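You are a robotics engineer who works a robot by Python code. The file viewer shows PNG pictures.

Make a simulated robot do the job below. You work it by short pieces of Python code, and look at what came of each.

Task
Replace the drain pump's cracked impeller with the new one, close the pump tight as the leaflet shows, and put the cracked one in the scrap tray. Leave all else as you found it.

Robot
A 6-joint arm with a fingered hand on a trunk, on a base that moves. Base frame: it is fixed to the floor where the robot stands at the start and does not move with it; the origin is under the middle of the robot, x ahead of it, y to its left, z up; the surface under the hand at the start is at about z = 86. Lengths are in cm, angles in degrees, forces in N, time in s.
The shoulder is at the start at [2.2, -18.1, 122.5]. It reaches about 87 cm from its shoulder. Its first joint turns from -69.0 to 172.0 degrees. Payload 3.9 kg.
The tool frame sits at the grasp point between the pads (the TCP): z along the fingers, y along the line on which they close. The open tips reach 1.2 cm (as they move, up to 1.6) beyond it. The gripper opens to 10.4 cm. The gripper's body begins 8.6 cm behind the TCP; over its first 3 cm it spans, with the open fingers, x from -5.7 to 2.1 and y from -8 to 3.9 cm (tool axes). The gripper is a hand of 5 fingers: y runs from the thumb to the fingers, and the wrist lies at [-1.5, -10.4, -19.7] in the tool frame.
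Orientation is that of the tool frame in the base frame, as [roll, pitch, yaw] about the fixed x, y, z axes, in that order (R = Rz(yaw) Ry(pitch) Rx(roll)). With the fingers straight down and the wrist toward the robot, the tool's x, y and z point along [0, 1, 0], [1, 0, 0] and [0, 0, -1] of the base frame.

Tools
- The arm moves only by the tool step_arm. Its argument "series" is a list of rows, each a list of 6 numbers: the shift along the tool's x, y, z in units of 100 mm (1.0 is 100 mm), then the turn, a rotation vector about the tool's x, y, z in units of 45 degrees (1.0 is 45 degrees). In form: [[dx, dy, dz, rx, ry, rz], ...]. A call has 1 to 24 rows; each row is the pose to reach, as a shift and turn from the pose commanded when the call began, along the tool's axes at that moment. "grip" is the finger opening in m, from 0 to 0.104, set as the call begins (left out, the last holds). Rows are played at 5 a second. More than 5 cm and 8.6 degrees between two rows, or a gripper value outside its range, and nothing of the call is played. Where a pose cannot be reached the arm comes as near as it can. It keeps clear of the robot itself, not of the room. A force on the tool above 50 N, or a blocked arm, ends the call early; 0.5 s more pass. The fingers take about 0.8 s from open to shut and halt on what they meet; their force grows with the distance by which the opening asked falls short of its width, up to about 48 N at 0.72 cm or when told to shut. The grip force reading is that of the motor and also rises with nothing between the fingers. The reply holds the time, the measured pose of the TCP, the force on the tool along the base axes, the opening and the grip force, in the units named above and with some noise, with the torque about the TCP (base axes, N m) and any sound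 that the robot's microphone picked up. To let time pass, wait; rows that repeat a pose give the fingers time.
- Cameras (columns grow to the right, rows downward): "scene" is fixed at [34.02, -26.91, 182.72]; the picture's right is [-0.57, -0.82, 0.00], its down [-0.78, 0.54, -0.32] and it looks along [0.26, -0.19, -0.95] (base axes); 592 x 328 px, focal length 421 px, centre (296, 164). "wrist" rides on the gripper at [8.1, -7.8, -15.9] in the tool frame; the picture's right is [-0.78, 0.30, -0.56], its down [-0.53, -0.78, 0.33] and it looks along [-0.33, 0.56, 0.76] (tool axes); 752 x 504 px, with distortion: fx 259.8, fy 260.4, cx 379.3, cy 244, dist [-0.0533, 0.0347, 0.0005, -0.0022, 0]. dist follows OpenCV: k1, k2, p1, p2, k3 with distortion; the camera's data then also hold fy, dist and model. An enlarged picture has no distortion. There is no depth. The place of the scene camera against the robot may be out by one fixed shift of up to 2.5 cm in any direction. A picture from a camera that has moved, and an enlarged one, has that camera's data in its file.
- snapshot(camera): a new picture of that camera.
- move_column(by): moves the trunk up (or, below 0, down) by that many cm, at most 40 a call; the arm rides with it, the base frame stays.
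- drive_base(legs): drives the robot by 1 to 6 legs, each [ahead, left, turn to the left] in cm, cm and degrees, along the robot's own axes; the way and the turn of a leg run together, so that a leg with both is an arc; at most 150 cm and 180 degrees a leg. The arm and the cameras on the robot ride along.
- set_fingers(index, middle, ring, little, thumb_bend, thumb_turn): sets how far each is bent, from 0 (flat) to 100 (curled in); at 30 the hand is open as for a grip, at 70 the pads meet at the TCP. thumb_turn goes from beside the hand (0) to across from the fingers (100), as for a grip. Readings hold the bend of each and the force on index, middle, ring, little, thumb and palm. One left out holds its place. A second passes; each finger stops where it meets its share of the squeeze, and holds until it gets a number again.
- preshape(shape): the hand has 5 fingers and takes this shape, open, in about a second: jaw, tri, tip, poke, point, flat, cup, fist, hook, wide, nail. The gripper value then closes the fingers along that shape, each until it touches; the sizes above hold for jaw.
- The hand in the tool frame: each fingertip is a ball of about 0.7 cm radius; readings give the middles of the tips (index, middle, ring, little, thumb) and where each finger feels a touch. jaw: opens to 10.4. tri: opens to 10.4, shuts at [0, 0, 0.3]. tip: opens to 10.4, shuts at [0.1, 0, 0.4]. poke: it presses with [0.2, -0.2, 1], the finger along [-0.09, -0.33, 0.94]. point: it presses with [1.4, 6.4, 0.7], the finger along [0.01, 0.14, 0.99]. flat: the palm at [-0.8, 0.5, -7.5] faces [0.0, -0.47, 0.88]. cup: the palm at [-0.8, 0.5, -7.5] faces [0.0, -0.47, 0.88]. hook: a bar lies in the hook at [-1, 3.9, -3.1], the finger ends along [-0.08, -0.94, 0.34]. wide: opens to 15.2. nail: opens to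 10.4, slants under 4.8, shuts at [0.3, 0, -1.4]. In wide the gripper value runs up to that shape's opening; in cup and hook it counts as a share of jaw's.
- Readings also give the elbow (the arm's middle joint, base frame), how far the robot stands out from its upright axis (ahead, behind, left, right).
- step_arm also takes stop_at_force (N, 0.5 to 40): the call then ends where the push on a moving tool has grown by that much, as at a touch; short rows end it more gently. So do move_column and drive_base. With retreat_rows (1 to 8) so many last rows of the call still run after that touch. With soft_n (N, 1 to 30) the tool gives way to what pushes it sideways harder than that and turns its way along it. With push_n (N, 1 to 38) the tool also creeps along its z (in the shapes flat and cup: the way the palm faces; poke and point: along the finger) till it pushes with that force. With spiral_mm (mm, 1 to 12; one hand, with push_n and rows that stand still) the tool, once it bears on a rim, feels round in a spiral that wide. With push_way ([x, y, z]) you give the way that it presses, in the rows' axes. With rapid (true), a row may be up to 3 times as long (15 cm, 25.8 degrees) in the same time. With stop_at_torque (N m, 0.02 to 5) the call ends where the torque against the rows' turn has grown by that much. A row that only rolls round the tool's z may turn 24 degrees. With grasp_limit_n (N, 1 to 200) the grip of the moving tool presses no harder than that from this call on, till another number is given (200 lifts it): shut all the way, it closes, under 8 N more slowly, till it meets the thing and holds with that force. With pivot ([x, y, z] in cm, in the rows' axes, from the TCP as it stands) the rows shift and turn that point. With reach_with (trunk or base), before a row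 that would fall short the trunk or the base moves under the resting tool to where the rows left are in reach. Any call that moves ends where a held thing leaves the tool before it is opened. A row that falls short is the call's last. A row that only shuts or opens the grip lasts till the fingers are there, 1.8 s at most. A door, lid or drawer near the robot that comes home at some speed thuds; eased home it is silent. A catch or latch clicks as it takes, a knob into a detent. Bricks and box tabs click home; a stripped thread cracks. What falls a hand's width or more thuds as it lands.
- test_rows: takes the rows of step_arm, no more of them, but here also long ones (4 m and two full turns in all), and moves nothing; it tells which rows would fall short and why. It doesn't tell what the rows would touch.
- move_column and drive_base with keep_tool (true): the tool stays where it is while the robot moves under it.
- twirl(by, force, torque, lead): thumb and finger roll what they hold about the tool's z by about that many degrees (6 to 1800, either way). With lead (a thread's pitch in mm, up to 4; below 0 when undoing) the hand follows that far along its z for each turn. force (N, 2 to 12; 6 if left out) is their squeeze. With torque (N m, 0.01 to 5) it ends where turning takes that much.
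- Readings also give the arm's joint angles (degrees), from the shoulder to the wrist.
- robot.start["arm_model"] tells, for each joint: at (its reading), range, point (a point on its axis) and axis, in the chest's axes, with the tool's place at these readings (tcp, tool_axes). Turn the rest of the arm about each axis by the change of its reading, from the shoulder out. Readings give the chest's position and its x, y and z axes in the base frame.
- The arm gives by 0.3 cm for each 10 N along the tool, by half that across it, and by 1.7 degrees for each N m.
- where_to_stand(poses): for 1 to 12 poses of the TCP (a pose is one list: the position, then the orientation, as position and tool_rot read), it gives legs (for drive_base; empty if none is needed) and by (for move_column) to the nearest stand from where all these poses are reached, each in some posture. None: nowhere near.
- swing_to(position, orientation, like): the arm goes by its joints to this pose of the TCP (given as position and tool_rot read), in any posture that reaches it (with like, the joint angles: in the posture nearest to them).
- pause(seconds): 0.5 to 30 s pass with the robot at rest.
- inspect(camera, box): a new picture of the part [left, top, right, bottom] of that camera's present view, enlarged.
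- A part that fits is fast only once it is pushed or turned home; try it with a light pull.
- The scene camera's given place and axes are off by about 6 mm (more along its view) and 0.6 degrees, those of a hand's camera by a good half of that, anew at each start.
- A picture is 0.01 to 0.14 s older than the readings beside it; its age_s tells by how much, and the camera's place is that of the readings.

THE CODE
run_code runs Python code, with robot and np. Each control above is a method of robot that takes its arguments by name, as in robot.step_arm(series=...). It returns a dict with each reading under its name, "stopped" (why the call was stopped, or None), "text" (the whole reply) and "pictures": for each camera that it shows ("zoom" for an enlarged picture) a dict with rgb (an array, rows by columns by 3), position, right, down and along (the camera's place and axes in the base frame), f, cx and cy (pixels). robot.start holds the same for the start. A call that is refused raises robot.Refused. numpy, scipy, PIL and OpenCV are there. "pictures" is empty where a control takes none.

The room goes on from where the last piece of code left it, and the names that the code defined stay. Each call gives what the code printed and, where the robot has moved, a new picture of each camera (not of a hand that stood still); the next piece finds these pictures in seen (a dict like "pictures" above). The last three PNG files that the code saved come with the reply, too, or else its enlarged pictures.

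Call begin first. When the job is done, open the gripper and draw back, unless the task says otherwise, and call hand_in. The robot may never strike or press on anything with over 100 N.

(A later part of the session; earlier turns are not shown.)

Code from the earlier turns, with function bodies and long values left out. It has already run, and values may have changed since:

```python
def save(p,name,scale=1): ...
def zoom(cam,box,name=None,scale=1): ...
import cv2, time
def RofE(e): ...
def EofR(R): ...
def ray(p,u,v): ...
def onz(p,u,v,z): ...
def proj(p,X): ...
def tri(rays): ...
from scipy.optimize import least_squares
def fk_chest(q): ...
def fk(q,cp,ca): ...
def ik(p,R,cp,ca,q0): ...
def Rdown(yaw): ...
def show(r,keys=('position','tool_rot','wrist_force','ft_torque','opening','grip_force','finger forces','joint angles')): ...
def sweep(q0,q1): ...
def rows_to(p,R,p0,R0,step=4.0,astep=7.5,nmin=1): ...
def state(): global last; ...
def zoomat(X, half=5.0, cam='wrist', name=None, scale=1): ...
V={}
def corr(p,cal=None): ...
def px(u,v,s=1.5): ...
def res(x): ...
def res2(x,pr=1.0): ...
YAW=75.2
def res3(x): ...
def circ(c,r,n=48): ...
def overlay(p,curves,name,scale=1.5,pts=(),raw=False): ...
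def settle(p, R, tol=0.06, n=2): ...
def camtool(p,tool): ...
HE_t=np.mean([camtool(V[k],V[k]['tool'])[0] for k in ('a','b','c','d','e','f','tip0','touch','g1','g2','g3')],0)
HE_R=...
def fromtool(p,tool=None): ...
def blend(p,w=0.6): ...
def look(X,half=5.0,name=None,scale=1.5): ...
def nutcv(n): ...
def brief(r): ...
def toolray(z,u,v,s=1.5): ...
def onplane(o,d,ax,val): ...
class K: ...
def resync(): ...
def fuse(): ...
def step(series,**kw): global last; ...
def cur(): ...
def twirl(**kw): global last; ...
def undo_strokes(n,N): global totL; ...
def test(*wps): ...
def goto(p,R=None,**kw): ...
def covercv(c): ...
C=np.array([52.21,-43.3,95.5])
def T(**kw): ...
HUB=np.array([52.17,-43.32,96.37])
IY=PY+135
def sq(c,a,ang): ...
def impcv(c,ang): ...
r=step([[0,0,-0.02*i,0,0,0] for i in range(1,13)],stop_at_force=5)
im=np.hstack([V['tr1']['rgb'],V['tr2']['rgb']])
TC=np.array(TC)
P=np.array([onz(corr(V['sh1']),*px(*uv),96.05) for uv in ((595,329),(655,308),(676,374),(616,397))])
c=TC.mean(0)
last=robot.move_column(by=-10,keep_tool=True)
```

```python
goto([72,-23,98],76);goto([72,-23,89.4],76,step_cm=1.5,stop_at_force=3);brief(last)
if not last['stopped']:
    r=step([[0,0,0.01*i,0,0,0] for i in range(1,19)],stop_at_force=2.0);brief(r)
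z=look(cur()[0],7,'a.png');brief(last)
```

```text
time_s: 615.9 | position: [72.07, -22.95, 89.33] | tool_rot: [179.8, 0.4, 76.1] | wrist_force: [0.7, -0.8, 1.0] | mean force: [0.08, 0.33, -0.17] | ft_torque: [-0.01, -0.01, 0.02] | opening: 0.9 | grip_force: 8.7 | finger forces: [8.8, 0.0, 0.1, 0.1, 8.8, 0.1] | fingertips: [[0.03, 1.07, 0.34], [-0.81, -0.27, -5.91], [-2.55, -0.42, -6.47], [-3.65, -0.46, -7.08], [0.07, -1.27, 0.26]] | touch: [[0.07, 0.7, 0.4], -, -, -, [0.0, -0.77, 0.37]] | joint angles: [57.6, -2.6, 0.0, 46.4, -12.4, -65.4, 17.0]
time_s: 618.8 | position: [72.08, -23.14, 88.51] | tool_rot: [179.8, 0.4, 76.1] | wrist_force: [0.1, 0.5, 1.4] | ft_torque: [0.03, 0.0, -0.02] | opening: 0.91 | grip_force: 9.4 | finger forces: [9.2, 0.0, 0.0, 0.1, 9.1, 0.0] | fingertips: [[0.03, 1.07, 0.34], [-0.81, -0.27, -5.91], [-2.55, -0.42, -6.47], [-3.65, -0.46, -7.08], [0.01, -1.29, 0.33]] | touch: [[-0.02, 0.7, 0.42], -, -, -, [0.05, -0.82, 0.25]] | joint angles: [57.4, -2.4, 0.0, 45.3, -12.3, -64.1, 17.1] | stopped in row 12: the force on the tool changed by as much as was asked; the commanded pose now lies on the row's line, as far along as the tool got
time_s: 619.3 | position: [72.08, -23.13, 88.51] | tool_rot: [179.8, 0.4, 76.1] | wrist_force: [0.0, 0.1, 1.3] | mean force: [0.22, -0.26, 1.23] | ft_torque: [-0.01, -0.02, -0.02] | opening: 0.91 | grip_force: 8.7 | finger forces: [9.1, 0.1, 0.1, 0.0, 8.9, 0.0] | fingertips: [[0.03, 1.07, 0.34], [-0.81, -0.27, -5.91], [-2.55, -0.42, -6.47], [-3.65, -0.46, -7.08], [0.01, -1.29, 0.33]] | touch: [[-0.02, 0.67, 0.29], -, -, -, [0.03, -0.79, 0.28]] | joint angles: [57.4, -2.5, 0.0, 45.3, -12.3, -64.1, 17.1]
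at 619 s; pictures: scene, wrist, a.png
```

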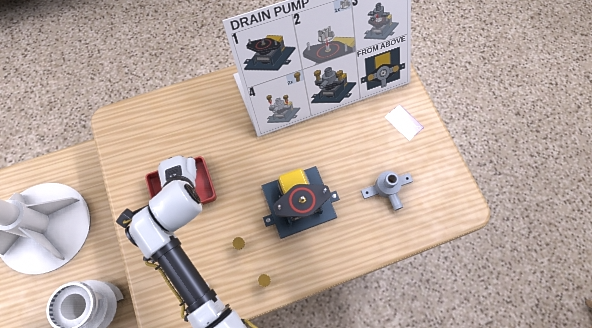

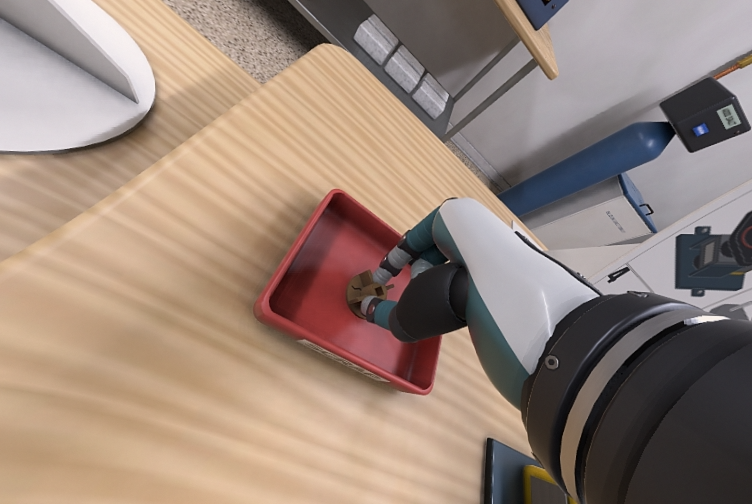

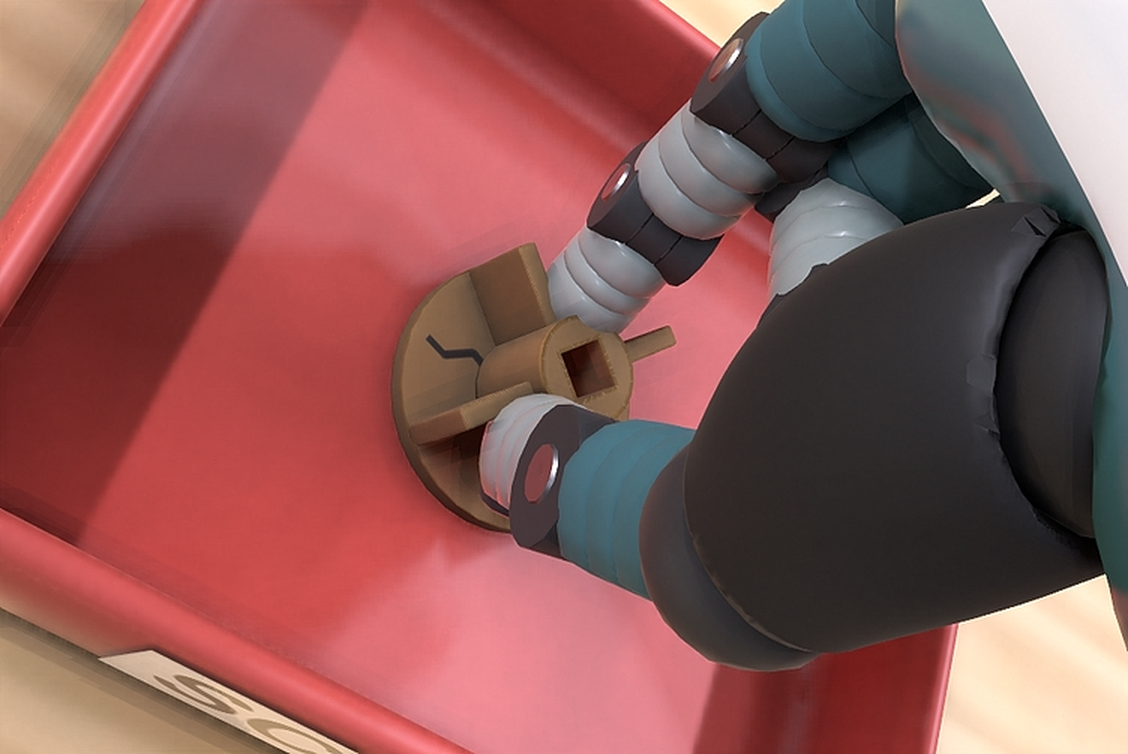

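```python
r=step([[0]*6]*5,grip=0.027)
t,R=cur();goto(t+[0,0,4],76,step_cm=1);goto([70,-24,99],76);goto([60,-26,100],95)
last=robot.move_column(by=9.5,keep_tool=True);resync();brief(last);print(last['chest position'])
NH=np.array([50.08,-14.72,88.1]);NY=4.4+135
print(test(([55,-22,98],NY),([NH[0],NH[1],95],NY),([NH[0],NH[1],87.8],NY)))
goto([55,-22,98],NY);goto([NH[0],NH[1],91.5],NY)
z=look(NH-[0,0,0.5],4);V['n0']=z;overlay(z,impcv(NH,4.4),'a.png');brief(last)
```

```text
time_s: 628.2 | position: [59.93, -26.14, 99.77] | tool_rot: [-180.0, 0.1, 95.1] | wrist_force: [-1.0, -0.1, 0.4] | ft_torque: [-0.03, 0.0, -0.01] | opening: 2.48 | grip_force: 0.0 | finger forces: [0.1, 0.0, 0.0, 0.1, 0.0, 0.1] | fingertips: [[0.03, 2.05, 0.48], [-0.89, -0.38, -4.7], [-2.46, -0.65, -5.54], [-3.6, -0.88, -6.21], [0.05, -2.19, 0.29]] | joint angles: [35.2, 6.2, 0.0, 88.2, 9.2, -86.2, -4.5]
[-2.66, -0.31, 131.26]
every row is in reach
resync [0.23 0.14 0.46] [ 0.   0.4 -0.1]
off by [0.23 0.14 0.46]
time_s: 631.5 | position: [50.31, -14.58, 91.96] | tool_rot: [180.0, -0.4, 139.5] | wrist_force: [0.1, 0.3, 0.4] | mean force: [-0.14, -0.25, 0.17] | ft_torque: [0.0, 0.02, 0.01] | opening: 2.48 | grip_force: 0.1 | finger forces: [0.0, 0.0, 0.1, 0.1, 0.0, 0.0] | fingertips: [[0.03, 2.05, 0.48], [-0.89, -0.38, -4.7], [-2.46, -0.65, -5.54], [-3.6, -0.88, -6.21], [0.05, -2.19, 0.29]] | joint angles: [20.7, -0.6, 0.0, 100.2, 26.8, -94.2, -41.0]
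time_s: 632.0 | position: [50.31, -14.57, 91.97] | tool_rot: [180.0, -0.4, 139.5] | wrist_force: [0.4, 0.0, 0.2] | mean force: [0.14, -0.23, -0.25] | ft_torque: [-0.03, -0.02, 0.03] | opening: 2.48 | grip_force: 0.0 | finger forces: [0.0, 0.0, 0.0, 0.0, 0.0, 0.0] | fingertips: [[0.03, 2.05, 0.48], [-0.89, -0.38, -4.7], [-2.46, -0.65, -5.54], [-3.6, -0.88, -6.21], [0.05, -2.19, 0.29]] | joint angles: [20.7, -0.5, 0.0, 100.2, 26.8, -94.2, -41.0]
at 632 s; pictures: scene, wrist, a.png
```

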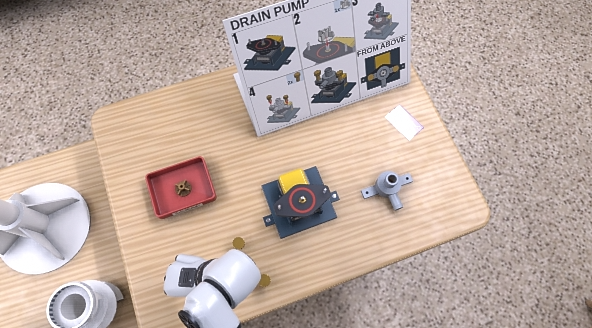

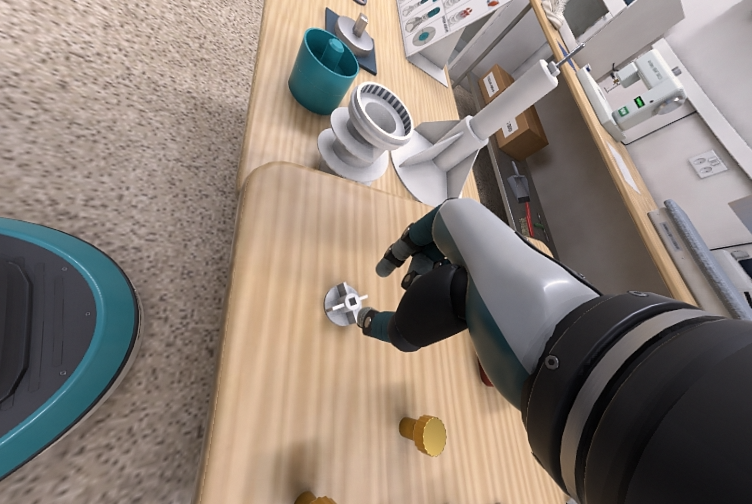

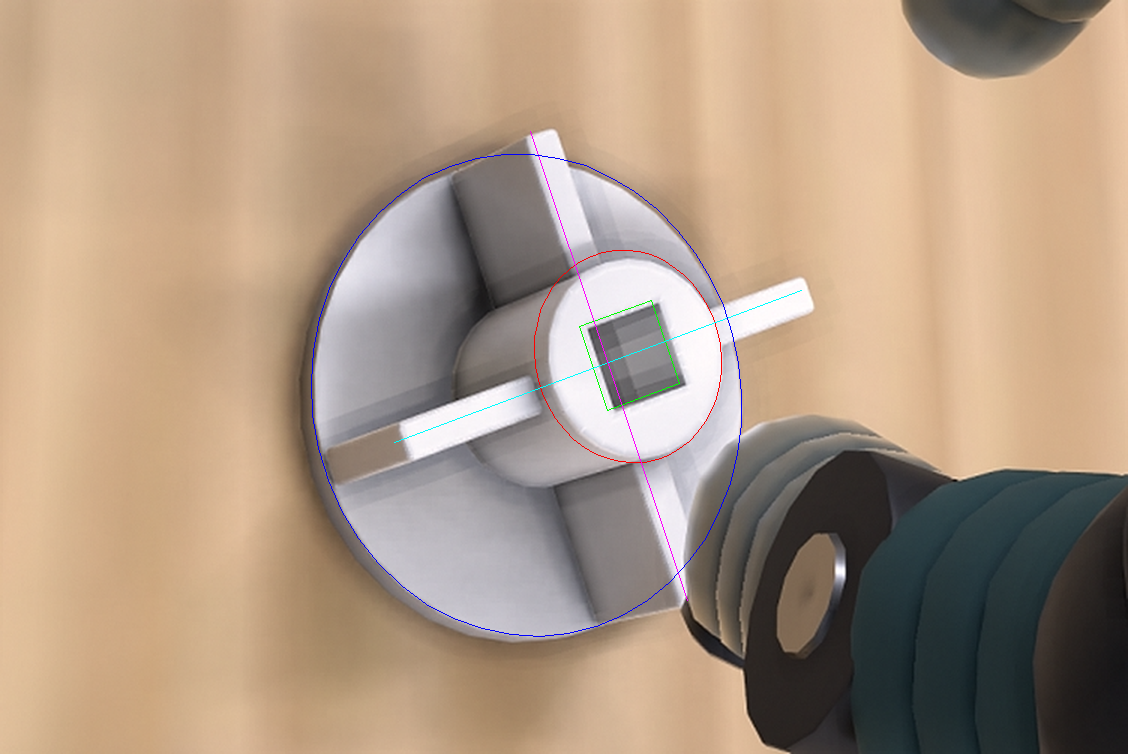

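```python
goto([NH[0],NH[1],89.8],NY);goto([NH[0],NH[1],87.98],NY,step_cm=0.4,stop_at_force=3);brief(last)
def tlook(c=(0,0,0.5),half=4,name=None):
    # picture with the camera given in the tool frame (free of pose noise)
    state();t,R=cur()
    z=zoomat(t+R@np.array(c,float),half,name=name,scale=1.5)
    return z
def intool(z):
    q=dict(z);q['position']=HE_t.copy();q['right'],q['down'],q['along']=HE_R.T
    return q
def toolcv(curves,M=np.diag([1,-1,-1.])): return [np.array(c)@M.T for c in curves]
for k,uv in (('og0',(618,335)),('og1',(624,334))):
    print(k,onplane(*toolray(V[k],*uv),2,-0.15),onplane(*toolray(V[k],*uv),0,0))
z=tlook(name='a.png');V['n1']=z
```

```text
time_s: 634.3 | position: [49.9, -14.78, 87.81] | tool_rot: [179.9, 0.1, 139.5] | wrist_force: [0.2, 0.3, -0.4] | mean force: [-0.18, 0.36, -0.69] | ft_torque: [0.0, 0.02, 0.0] | opening: 2.48 | grip_force: 0.1 | finger forces: [0.0, 0.1, 0.0, 0.0, 0.0, 0.0] | fingertips: [[0.03, 2.05, 0.48], [-0.89, -0.38, -4.7], [-2.46, -0.65, -5.54], [-3.6, -0.88, -6.21], [0.05, -2.19, 0.29]] | joint angles: [18.1, -0.3, 0.0, 95.9, 26.8, -87.8, -44.3]
og0 [ 0.06 -0.12 -0.15] [ 0.   -0.06 -0.04]
og1 [-0.02 -0.07 -0.15] [ 0.   -0.09 -0.2 ]
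at 635 s; pictures: scene, wrist, a.png
```

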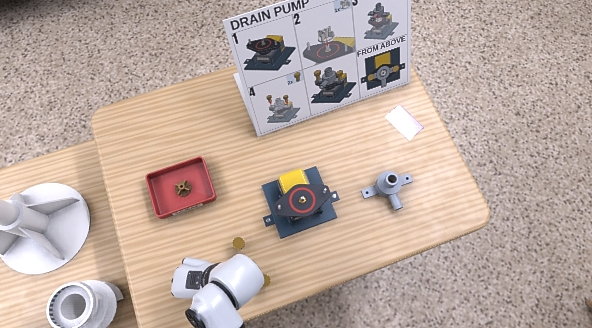

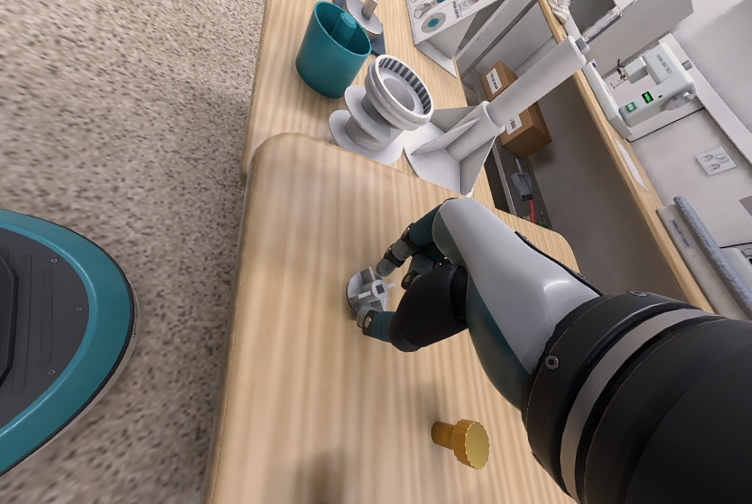

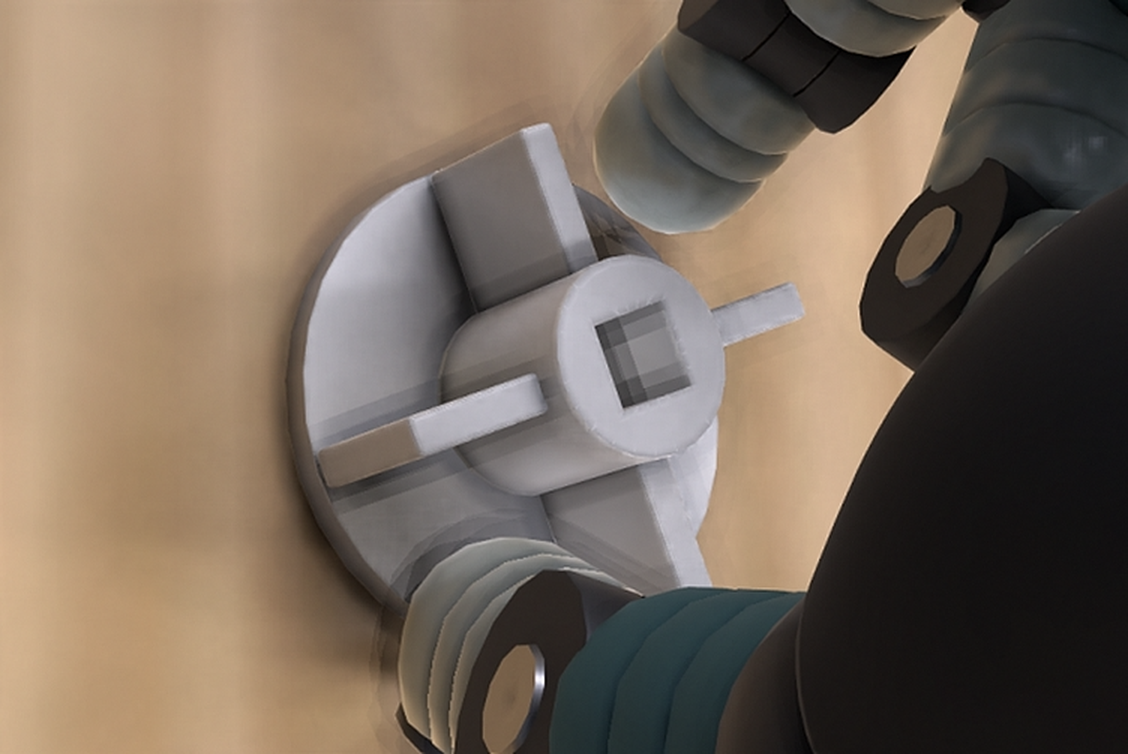

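```python
h=onplane(*toolray(z,642,355),2,-0.27);print(h)
d=h-np.array([0,-0.1,-0.2]);print(d)
r=step([list(d/10)+[0,0,0]]*3)
r=step([[0]*6]*7,grip=0.0,grasp_limit_n=9);brief(r)
V['n2']=tlook(name='a.png')
t,R=cur();goto(t+[0,0,3],NY,step_cm=0.6);brief(last)
V['n3']=tlook(name='b.png')
```

```text
[ 0.01  0.12 -0.27]
[ 0.01  0.22 -0.07]
time_s: 637.9 | position: [50.12, -14.54, 87.84] | tool_rot: [179.9, 0.1, 139.5] | wrist_force: [0.8, 0.0, 0.5] | mean force: [0.0, 0.01, 0.03] | ft_torque: [0.01, 0.03, -0.03] | opening: 0.98 | grip_force: 9.2 | finger forces: [8.9, 0.0, 0.0, 0.0, 9.0, 0.0] | fingertips: [[0.07, 1.11, 0.44], [-0.83, -0.24, -5.91], [-2.53, -0.47, -6.45], [-3.71, -0.6, -6.95], [-0.02, -1.45, 0.25]] | touch: [[-0.03, 0.76, 0.46], -, -, -, [-0.04, -0.76, 0.22]] | joint angles: [18.5, -0.6, 0.0, 95.6, 26.5, -87.8, -44.3]
time_s: 640.1 | position: [50.1, -14.5, 90.73] | tool_rot: [179.9, 0.2, 139.5] | wrist_force: [-0.4, 0.4, -0.3] | mean force: [-0.33, 0.05, -0.26] | ft_torque: [-0.01, 0.0, -0.01] | opening: 0.98 | grip_force: 9.5 | finger forces: [9.0, 0.0, 0.0, 0.1, 9.0, 0.1] | fingertips: [[0.07, 1.11, 0.44], [-0.83, -0.24, -5.91], [-2.53, -0.47, -6.45], [-3.71, -0.6, -6.95], [-0.02, -1.45, 0.25]] | touch: [[0.06, 0.66, 0.34], -, -, -, [0.04, -0.83, 0.23]] | joint angles: [19.8, -0.7, 0.0, 99.3, 26.4, -92.3, -42.1]
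at 641 s; pictures: scene, wrist, a.png, b.png
```

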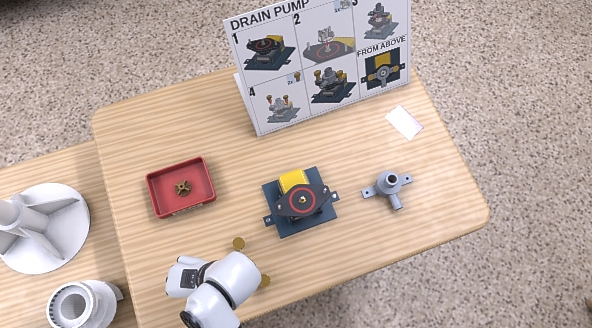

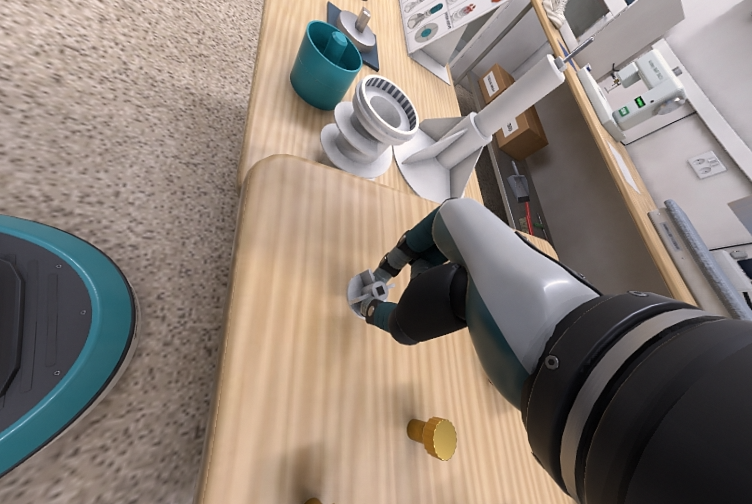

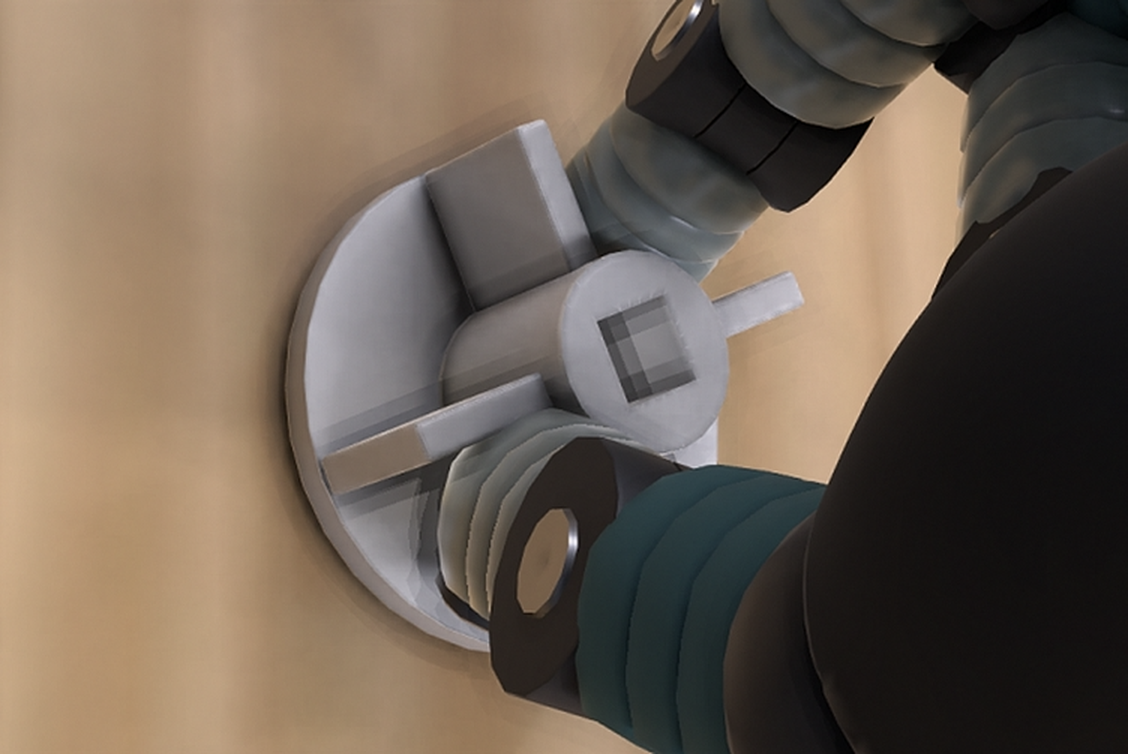

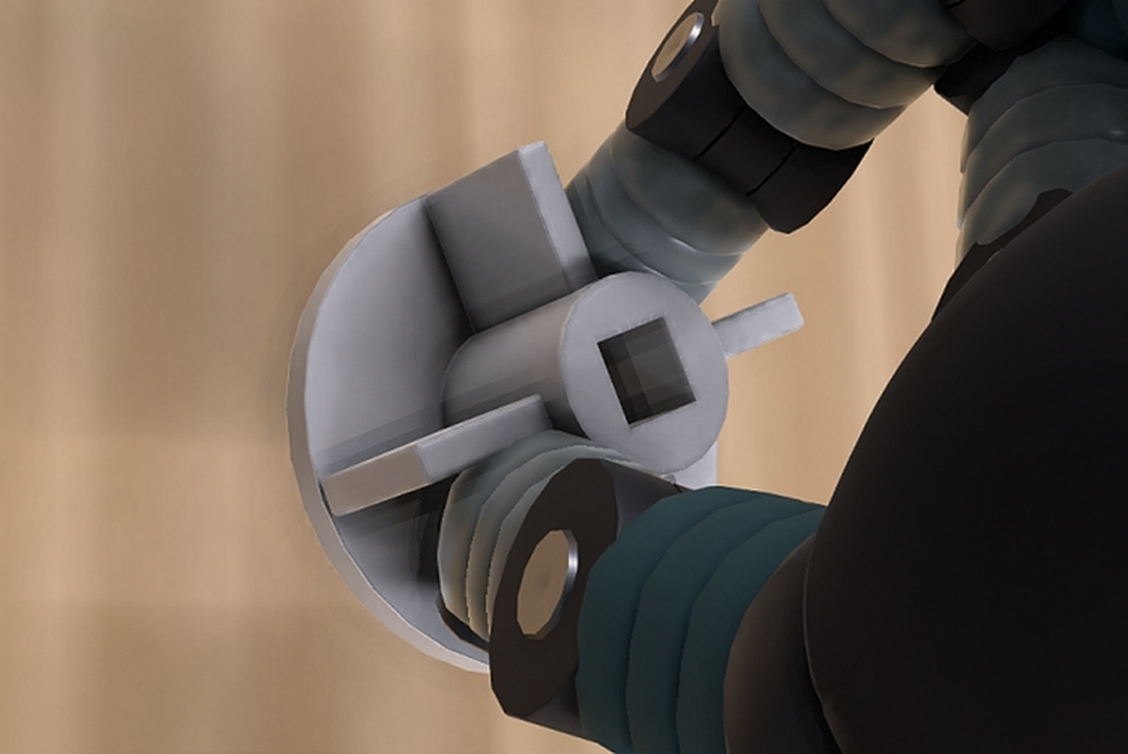

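```python
def imp_inhand(z,hole,F,B,L,x0=0.02):
    c=onplane(*toolray(z,*np.mean(hole,0)),0,x0)
    H=np.array([onplane(*toolray(z,*uv),2,c[2]) for uv in hole])
    f,b,l=[onplane(*toolray(z,*np.mean(uv,0)),2,c[2]+0.35) for uv in (F,B,L)]
    d=b-f
    return c,np.degrees(np.arctan2(d[1],d[0])),np.linalg.norm(d),(b+f)/2-c,np.linalg.norm(l-(b+f)/2),[round(np.linalg.norm(H[i]-H[i-1]),3) for i in range(4)]
print(imp_inhand(V['n3'],[(597,342),(665,317),(696,400),(630,425)],[(413,443),(427,478)],[(791,292),(804,325)],[(517,149),(543,141)]))
print(imp_inhand(V['og1'],[(575,302),(644,278),(673,366),(604,388)],[(382,397),(394,433)],[(773,252),(785,287)],[(500,104),(526,97)]))
from scipy import ndimage as ndi
def ring_pts(z):
    im=z['rgb'].astype(float)
    s=(im[...,0]-np.maximum(im[...,1],im[...,2]))/(im[...,0]+10)
    m=(s>0.33)&(im[...,0]>90)&(np.abs(im[...,1]-im[...,2])<0.22*im[...,0])
    m=ndi.binary_opening(m,iterations=2)
    lab,nl=ndi.label(m);sz=ndi.sum(m,lab,range(1,nl+1));m=np.isin(lab,1+np.where(sz>300)[0])
    cs,_=cv2.findContours(m.astype(np.uint8),cv2.RETR_LIST,cv2.CHAIN_APPROX_NONE)
    P=np.vstack([c[:,0] for c in cs]).astype(float)
    H,W=m.shape
    return P[(P[:,0]>2)&(P[:,0]<W-3)&(P[:,1]>2)&(P[:,1]<H-3)][::3]
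RING=np.array([52.17,-43.3,94.37]);RR=[2.33,2.8]
def ring_fit(z,rr=None,free_r=False):
    # ring centre in the tool frame
    rr=RR if rr is None else rr
    t,R=z['tool'];q=corr(intool(z));P=ring_pts(z)
    D=q['along']+np.outer((P[:,0]-q['cx'])/q['f'],q['right'])+np.outer((P[:,1]-q['cy'])/q['f'],q['down']);o=q['position']
    nrm=R.T@np.array([0,0,1.]);c0=R.T@(RING-t)
    def f(x):
        c=x[:3];r=x[3:5] if free_r else rr
        X=o+D*(((c-o)@nrm)/(D@nrm))[:,None];d=np.linalg.norm(X-c,axis=1)
        e=np.where(np.abs(d-r[0])<np.abs(d-r[1]),d-r[0],d-r[1])
        return np.r_[e,10*((c-c0)@nrm)] if free_r else e
    s=least_squares(f,np.r_[c0,rr] if free_r else c0,loss='soft_l1',f_scale=0.03)
    s=least_squares(f,s.x,loss='cauchy',f_scale=0.01)
    return s.x,nrm,c0,np.median(np.abs(s.fun))
for k in ('o1','o2','o3','o4','og0','og1','oh','sh1'):
    x,nrm,c0,e=ring_fit(V[k],free_r=True);t,R=V[k]['tool'];print(k,t+R@x[:3],x[3:].round(3),round(e,4))
```

```text
(array([ 0.02, -0.06, -0.45]), np.float64(133.7857148192476), np.float64(3.6468582205535576), array([ 0.01, -0.  ,  0.35]), np.float64(1.844678785335298), [np.float64(0.632), np.float64(0.65), np.float64(0.639), np.float64(0.63)])
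(array([ 0.02, -0.11, -0.23]), np.float64(134.99562530881636), np.float64(3.6980607819856357), array([0.03, 0.02, 0.35]), np.float64(1.8341203618606756), [np.float64(0.637), np.float64(0.648), np.float64(0.664), np.float64(0.639)])
o1 [ 52.04 -43.38  94.37] [2.33 2.76] 0.0055
o2 [ 51.97 -43.35  94.37] [2.33 2.74] 0.0064
o3 [ 52.17 -43.25  94.37] [2.33 2.75] 0.0063
o4 [ 52.05 -43.23  94.37] [2.31 2.74] 0.0056
og0 [ 51.94 -43.28  94.37] [2.31 2.74] 0.0039
og1 [ 51.96 -43.29  94.37] [2.3  2.74] 0.0035
oh [ 51.96 -43.29  94.37] [2.31 2.74] 0.0041
sh1 [ 52.18 -43.17  94.37] [2.32 2.76] 0.0032
at 641 s; pictures: none, as the robot has not moved
```

```python
RR=[2.315,2.745]
def axis_at(z,zt):
    x,nrm,c0,e=ring_fit(z);return x+nrm*(zt-x[2])/nrm[2],x,e
for k in ('og0','og1','oh'): print(k,axis_at(V[k],-0.2))
goto([NH[0],NH[1],95],NY,step_cm=2);goto([54,-24,102],NY);goto([52.15,-43.3,102],IY-1.2)
goto([52.15,-43.3,98.15],IY-1.2,step_cm=1);brief(last)
z=tlook((0,0,1.5),4.5,'a.png');V['n4']=z
print(axis_at(z,1.35))
```

```text
og0 (array([ 0.1 , -0.17, -0.2 ]), array([ 0.1 , -0.17,  1.9 ]), np.float64(0.004897668216337081))
og1 (array([ 0.08, -0.16, -0.2 ]), array([ 0.08, -0.16,  1.91]), np.float64(0.0036353153037662622))
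oh (array([ 0.09, -0.16, -0.2 ]), array([ 0.09, -0.16,  4.7 ]), np.float64(0.0047087866774258025))
time_s: 646.8 | position: [51.96, -43.38, 98.24] | tool_rot: [179.8, 0.3, 119.1] | wrist_force: [0.7, -0.1, -0.1] | mean force: [0.64, -0.28, -0.12] | ft_torque: [0.02, 0.0, -0.01] | opening: 0.98 | grip_force: 8.8 | finger forces: [8.9, 0.0, 0.0, 0.0, 8.9, 0.0] | fingertips: [[0.07, 1.11, 0.44], [-0.83, -0.24, -5.91], [-2.53, -0.4, -6.65], [-3.71, -0.6, -6.95], [0.05, -1.41, 0.29]] | touch: [[0.06, 0.61, 0.45], -, -, -, [-0.11, -0.77, 0.3]] | joint angles: [24.8, 42.2, 0.0, 87.5, 59.5, -79.9, -29.0]
(array([0.05, 0.05, 1.35]), array([0.05, 0.05, 3.75]), np.float64(0.003958159237684722))
at 647 s; pictures: scene, wrist, a.png
```

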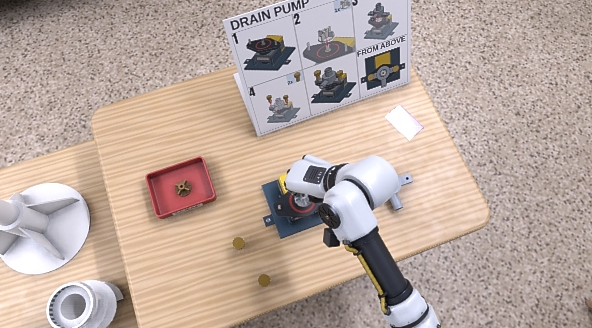

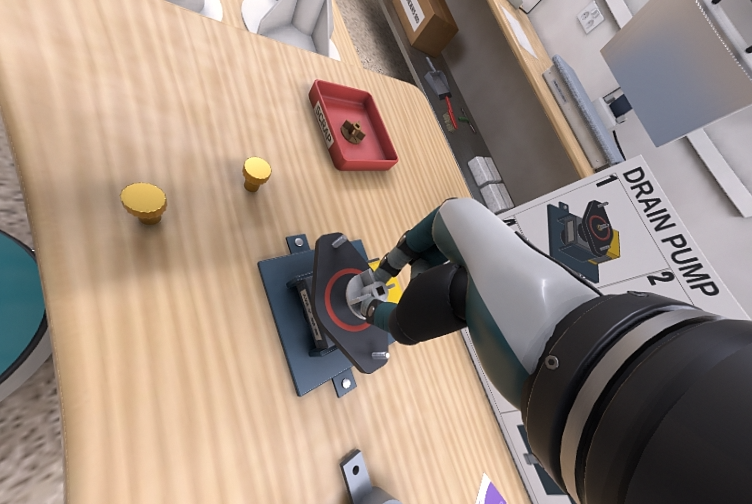

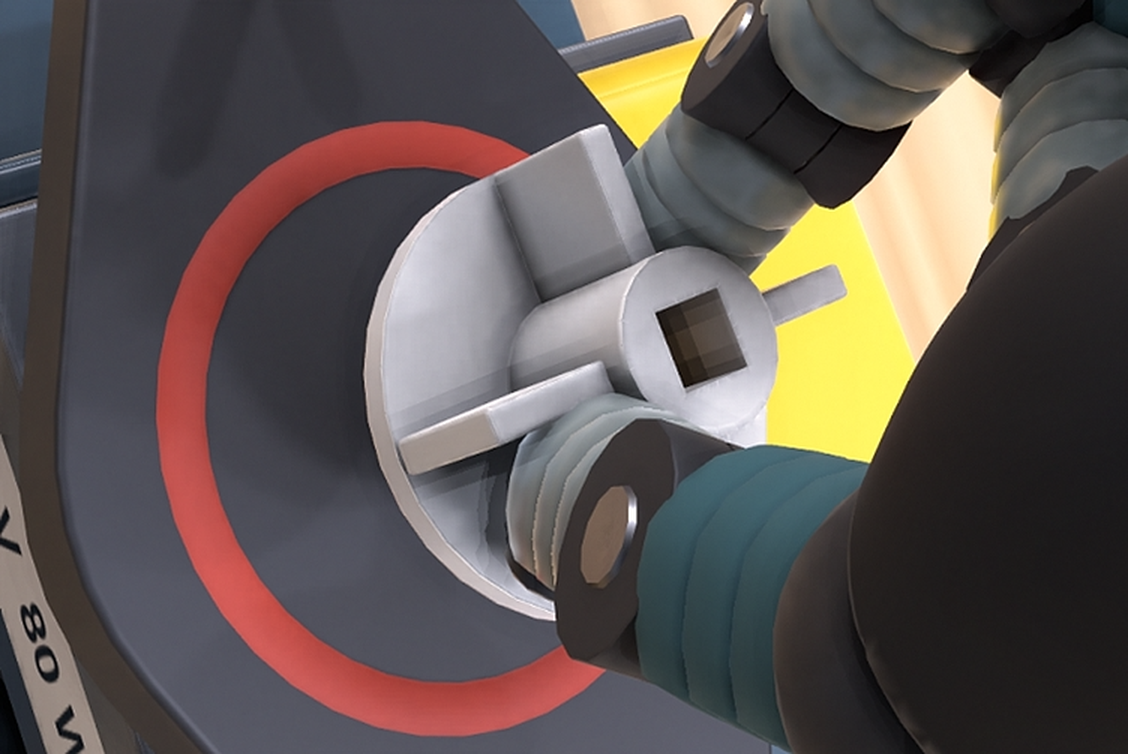

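```python
want=np.array([0.07,-0.10])
for it in range(3):
    a,x,e=axis_at(z,1.35);d=a[:2]-want;print(a,x,d)
    if np.linalg.norm(d)<0.04:break
    step([[d[0]/10,d[1]/10,0,0,0,0]]*4)
    z=tlook((0,0,1.5),4.5)
r=step([[0,0,0.007*i,0,0,0] for i in range(1,19)],stop_at_force=2.5);brief(r)
z=tlook((0,0,1.0),4.5,'a.png');V['n5']=z;print(axis_at(z,1.35));brief(last)
```

```text
[0.05 0.05 1.35] [0.05 0.05 3.75] [-0.02  0.15]
[ 0.04 -0.14  1.35] [ 0.05 -0.14  3.77] [-0.03 -0.04]
[ 0.1  -0.12  1.35] [ 0.1  -0.12  3.79] [ 0.03 -0.02]
time_s: 654.4 | position: [52.13, -43.17, 96.75] | tool_rot: [179.7, 0.3, 119.1] | wrist_force: [2.1, 0.5, 0.3] | ft_torque: [0.04, -0.01, -0.01] | opening: 0.86 | grip_force: 9.2 | finger forces: [9.2, 0.1, 0.1, 0.1, 7.8, 0.0] | fingertips: [[0.1, 1.08, 0.47], [-0.74, -0.28, -5.91], [-2.53, -0.4, -6.65], [-3.71, -0.6, -6.95], [0.07, -1.43, 0.31]] | touch: [[0.1, 0.65, 0.31], -, -, -, [-0.06, -0.8, 0.35]] | joint angles: [24.7, 41.1, 0.0, 85.7, 58.7, -78.8, -30.5]
(array([ 0.19, -0.13,  1.35]), array([ 0.19, -0.13,  2.51]), np.float64(0.004103968974711991))
time_s: 654.9 | position: [52.15, -43.19, 96.76] | tool_rot: [179.7, 0.3, 119.1] | wrist_force: [1.0, 1.1, -0.1] | mean force: [0.6, 1.61, 0.15] | ft_torque: [0.04, 0.0, 0.0] | opening: 0.84 | grip_force: 8.8 | finger forces: [9.3, 0.1, 0.0, 0.0, 7.8, 0.1] | fingertips: [[0.1, 1.08, 0.47], [-0.74, -0.28, -5.91], [-2.53, -0.4, -6.65], [-3.71, -0.6, -6.95], [0.07, -1.43, 0.31]] | touch: [[0.09, 0.68, 0.44], -, -, -, [-0.05, -0.81, 0.33]] | joint angles: [24.8, 41.1, 0.0, 85.6, 58.7, -78.9, -30.6]
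at 655 s; pictures: scene, wrist, a.png
```

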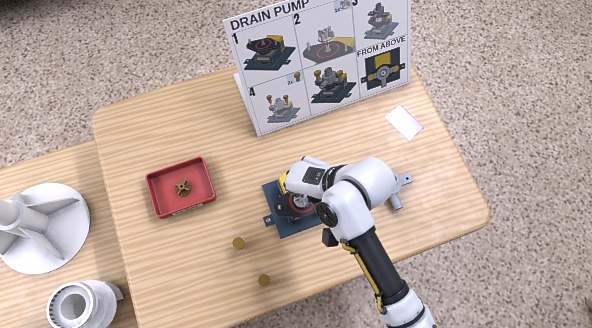

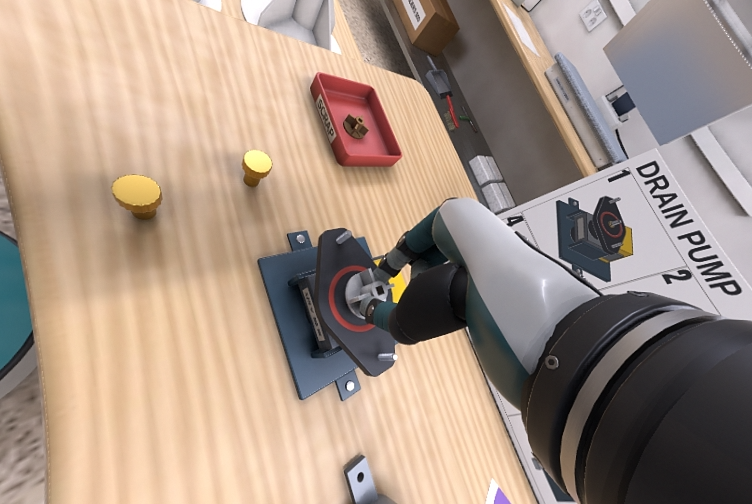

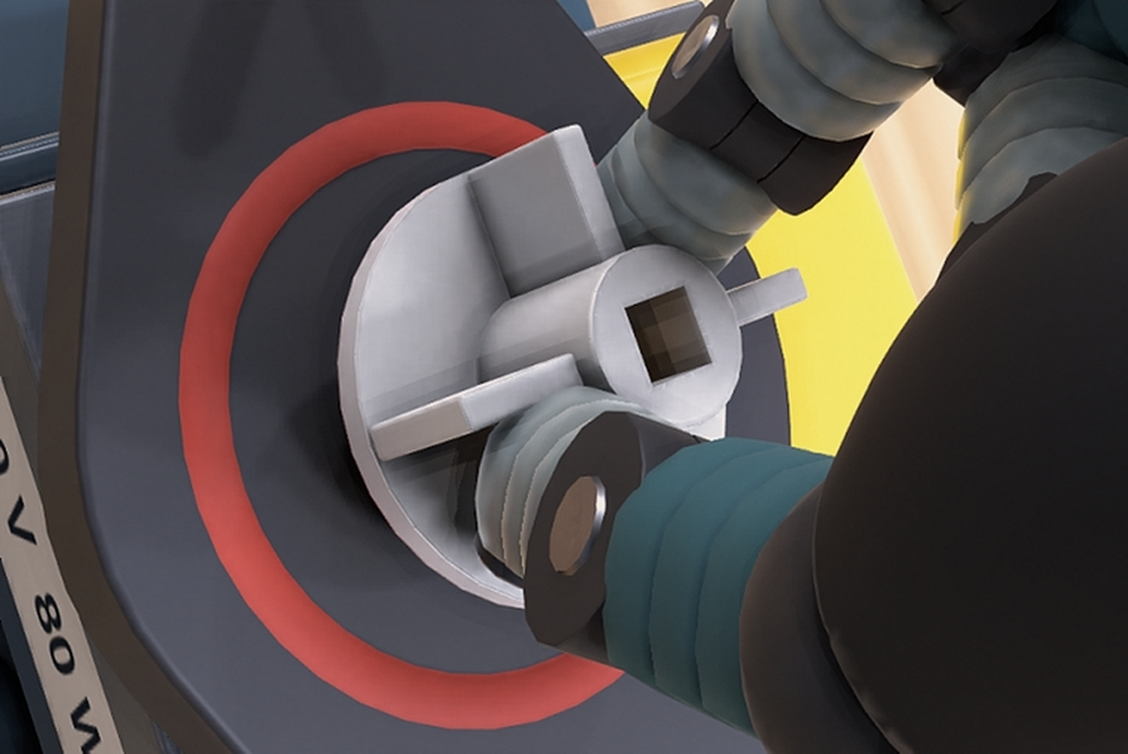

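```python
t,R=cur();d=R.T@np.array([0.02,0.06,0])
step([[d[0]/10,d[1]/10,0,0,0,0]]*2)
r=step([[0,0,0.007*i,0,0,0] for i in range(1,18)],stop_at_force=4);brief(r)
z=tlook((0,0,0.5),4,'a.png');V['n6']=z;print(axis_at(z,1.35));brief(last)
```

```text
time_s: 659.7 | position: [52.08, -43.26, 95.85] | tool_rot: [179.7, 0.3, 119.1] | wrist_force: [0.6, 1.4, 1.9] | ft_torque: [0.02, -0.06, -0.01] | opening: 0.92 | grip_force: 9.4 | finger forces: [9.4, 0.2, 0.0, 0.0, 7.9, 0.1] | fingertips: [[0.13, 1.09, 0.38], [-0.88, -0.3, -5.91], [-2.53, -0.4, -6.65], [-3.71, -0.6, -6.95], [-0.01, -1.34, 0.26]] | touch: [[0.09, 0.69, 0.36], -, -, -, [0.14, -0.78, 0.33]] | joint angles: [24.3, 40.5, 0.0, 84.9, 58.3, -77.9, -31.4] | stopped in row 17: the force on the tool changed by as much as was asked; the commanded pose now lies on the row's line, as far along as the tool got
(array([ 0.12, -0.12,  1.35]), array([ 0.12, -0.13,  1.6 ]), np.float64(0.0047811273478219896))
time_s: 660.2 | position: [52.08, -43.26, 95.85] | tool_rot: [179.7, 0.3, 119.1] | wrist_force: [0.6, 0.7, 1.3] | mean force: [0.56, 1.42, 1.05] | ft_torque: [0.01, 0.0, 0.0] | opening: 0.92 | grip_force: 9.1 | finger forces: [9.3, 0.1, 0.0, 0.1, 8.1, 0.1] | fingertips: [[0.13, 1.09, 0.38], [-0.88, -0.3, -5.91], [-2.53, -0.4, -6.65], [-3.71, -0.6, -6.95], [-0.01, -1.34, 0.26]] | touch: [[0.05, 0.7, 0.4], -, -, -, [0.05, -0.78, 0.3]] | joint angles: [24.3, 40.5, 0.0, 84.9, 58.3, -77.9, -31.4]
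at 660 s; pictures: scene, wrist, a.png
```

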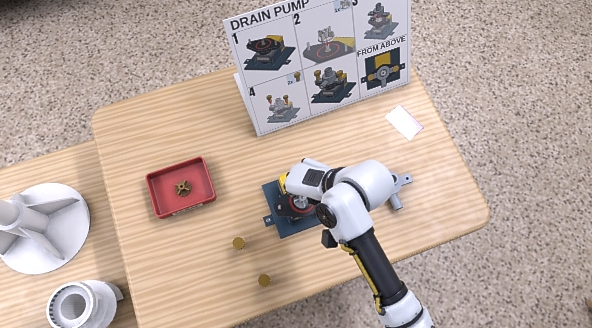

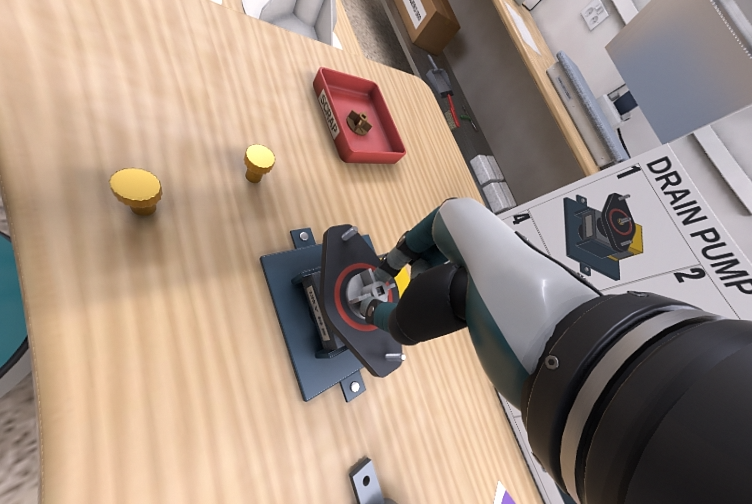

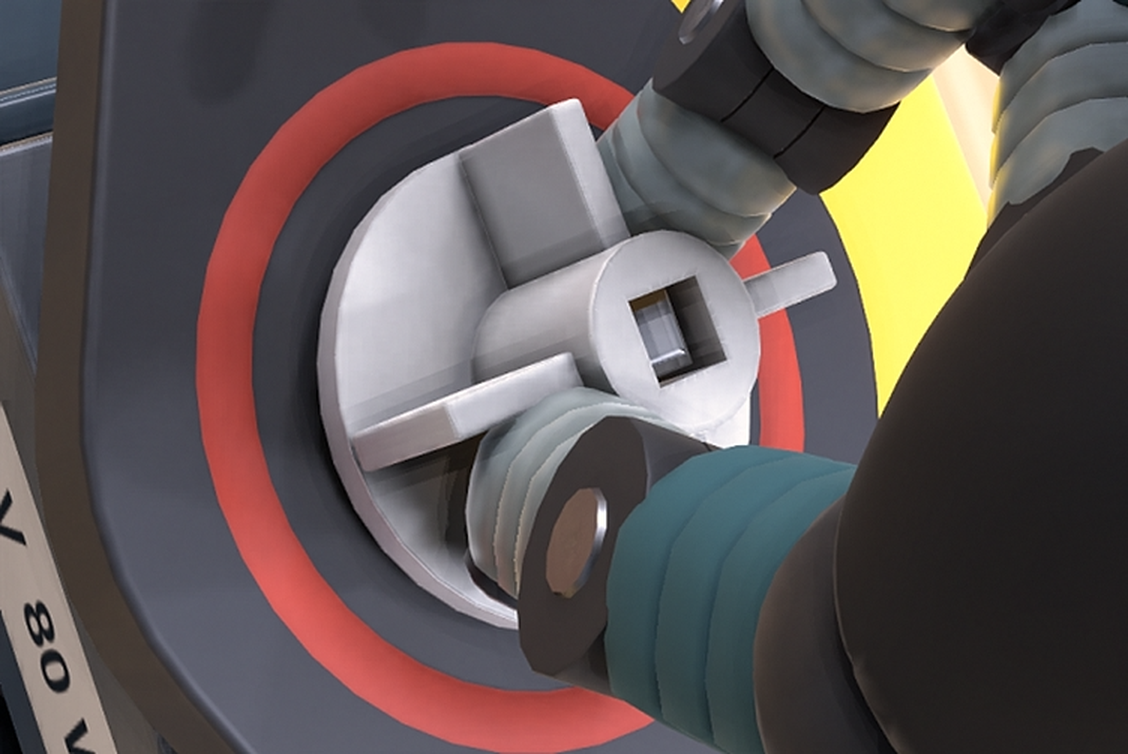

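```python
r=step([[0,0,0.004*i,0,0,0] for i in range(1,6)]+[[0,0,0.02,0,0,0]]*2);brief(r)
r=step([[0,0,-0.018,0,0,0]]*2)
r=step([[0]*6]*5,grip=0.027)
z=tlook((0,0,0.5),4,'a.png');V['n7']=z;print(axis_at(z,1.35))
t,R=cur();goto(t+[0,0,3],IY,step_cm=0.8);goto([52,-43.3,101],120)
V['n8']=look(C,7.5,'b.png')
goto([52,-43.3,101],YAW);V['n9']=look(C,7.5,'c.png')
```

```text
time_s: 661.6 | position: [52.04, -43.24, 95.83] | tool_rot: [179.8, 0.0, 119.1] | wrist_force: [1.9, -0.1, 4.8] | mean force: [1.87, -0.33, 4.67] | ft_torque: [-0.02, -0.01, 0.0] | opening: 0.77 | grip_force: 8.9 | finger forces: [10.5, 0.1, 0.1, 0.1, 8.9, 0.0] | fingertips: [[0.13, 1.09, 0.38], [-0.88, -0.3, -5.91], [-2.53, -0.4, -6.65], [-3.71, -0.6, -6.95], [0.14, -1.3, 0.31]] | touch: [[0.05, 0.68, 0.43], -, -, -, [-0.07, -0.77, 0.32]] | joint angles: [24.5, 40.5, 0.0, 84.6, 58.5, -78.2, -31.4]
(array([ 0.05, -0.12,  1.35]), array([ 0.05, -0.12,  1.52]), np.float64(0.0041003670452068874))
at 670 s; pictures: scene, wrist, a.png, b.png, c.png
```

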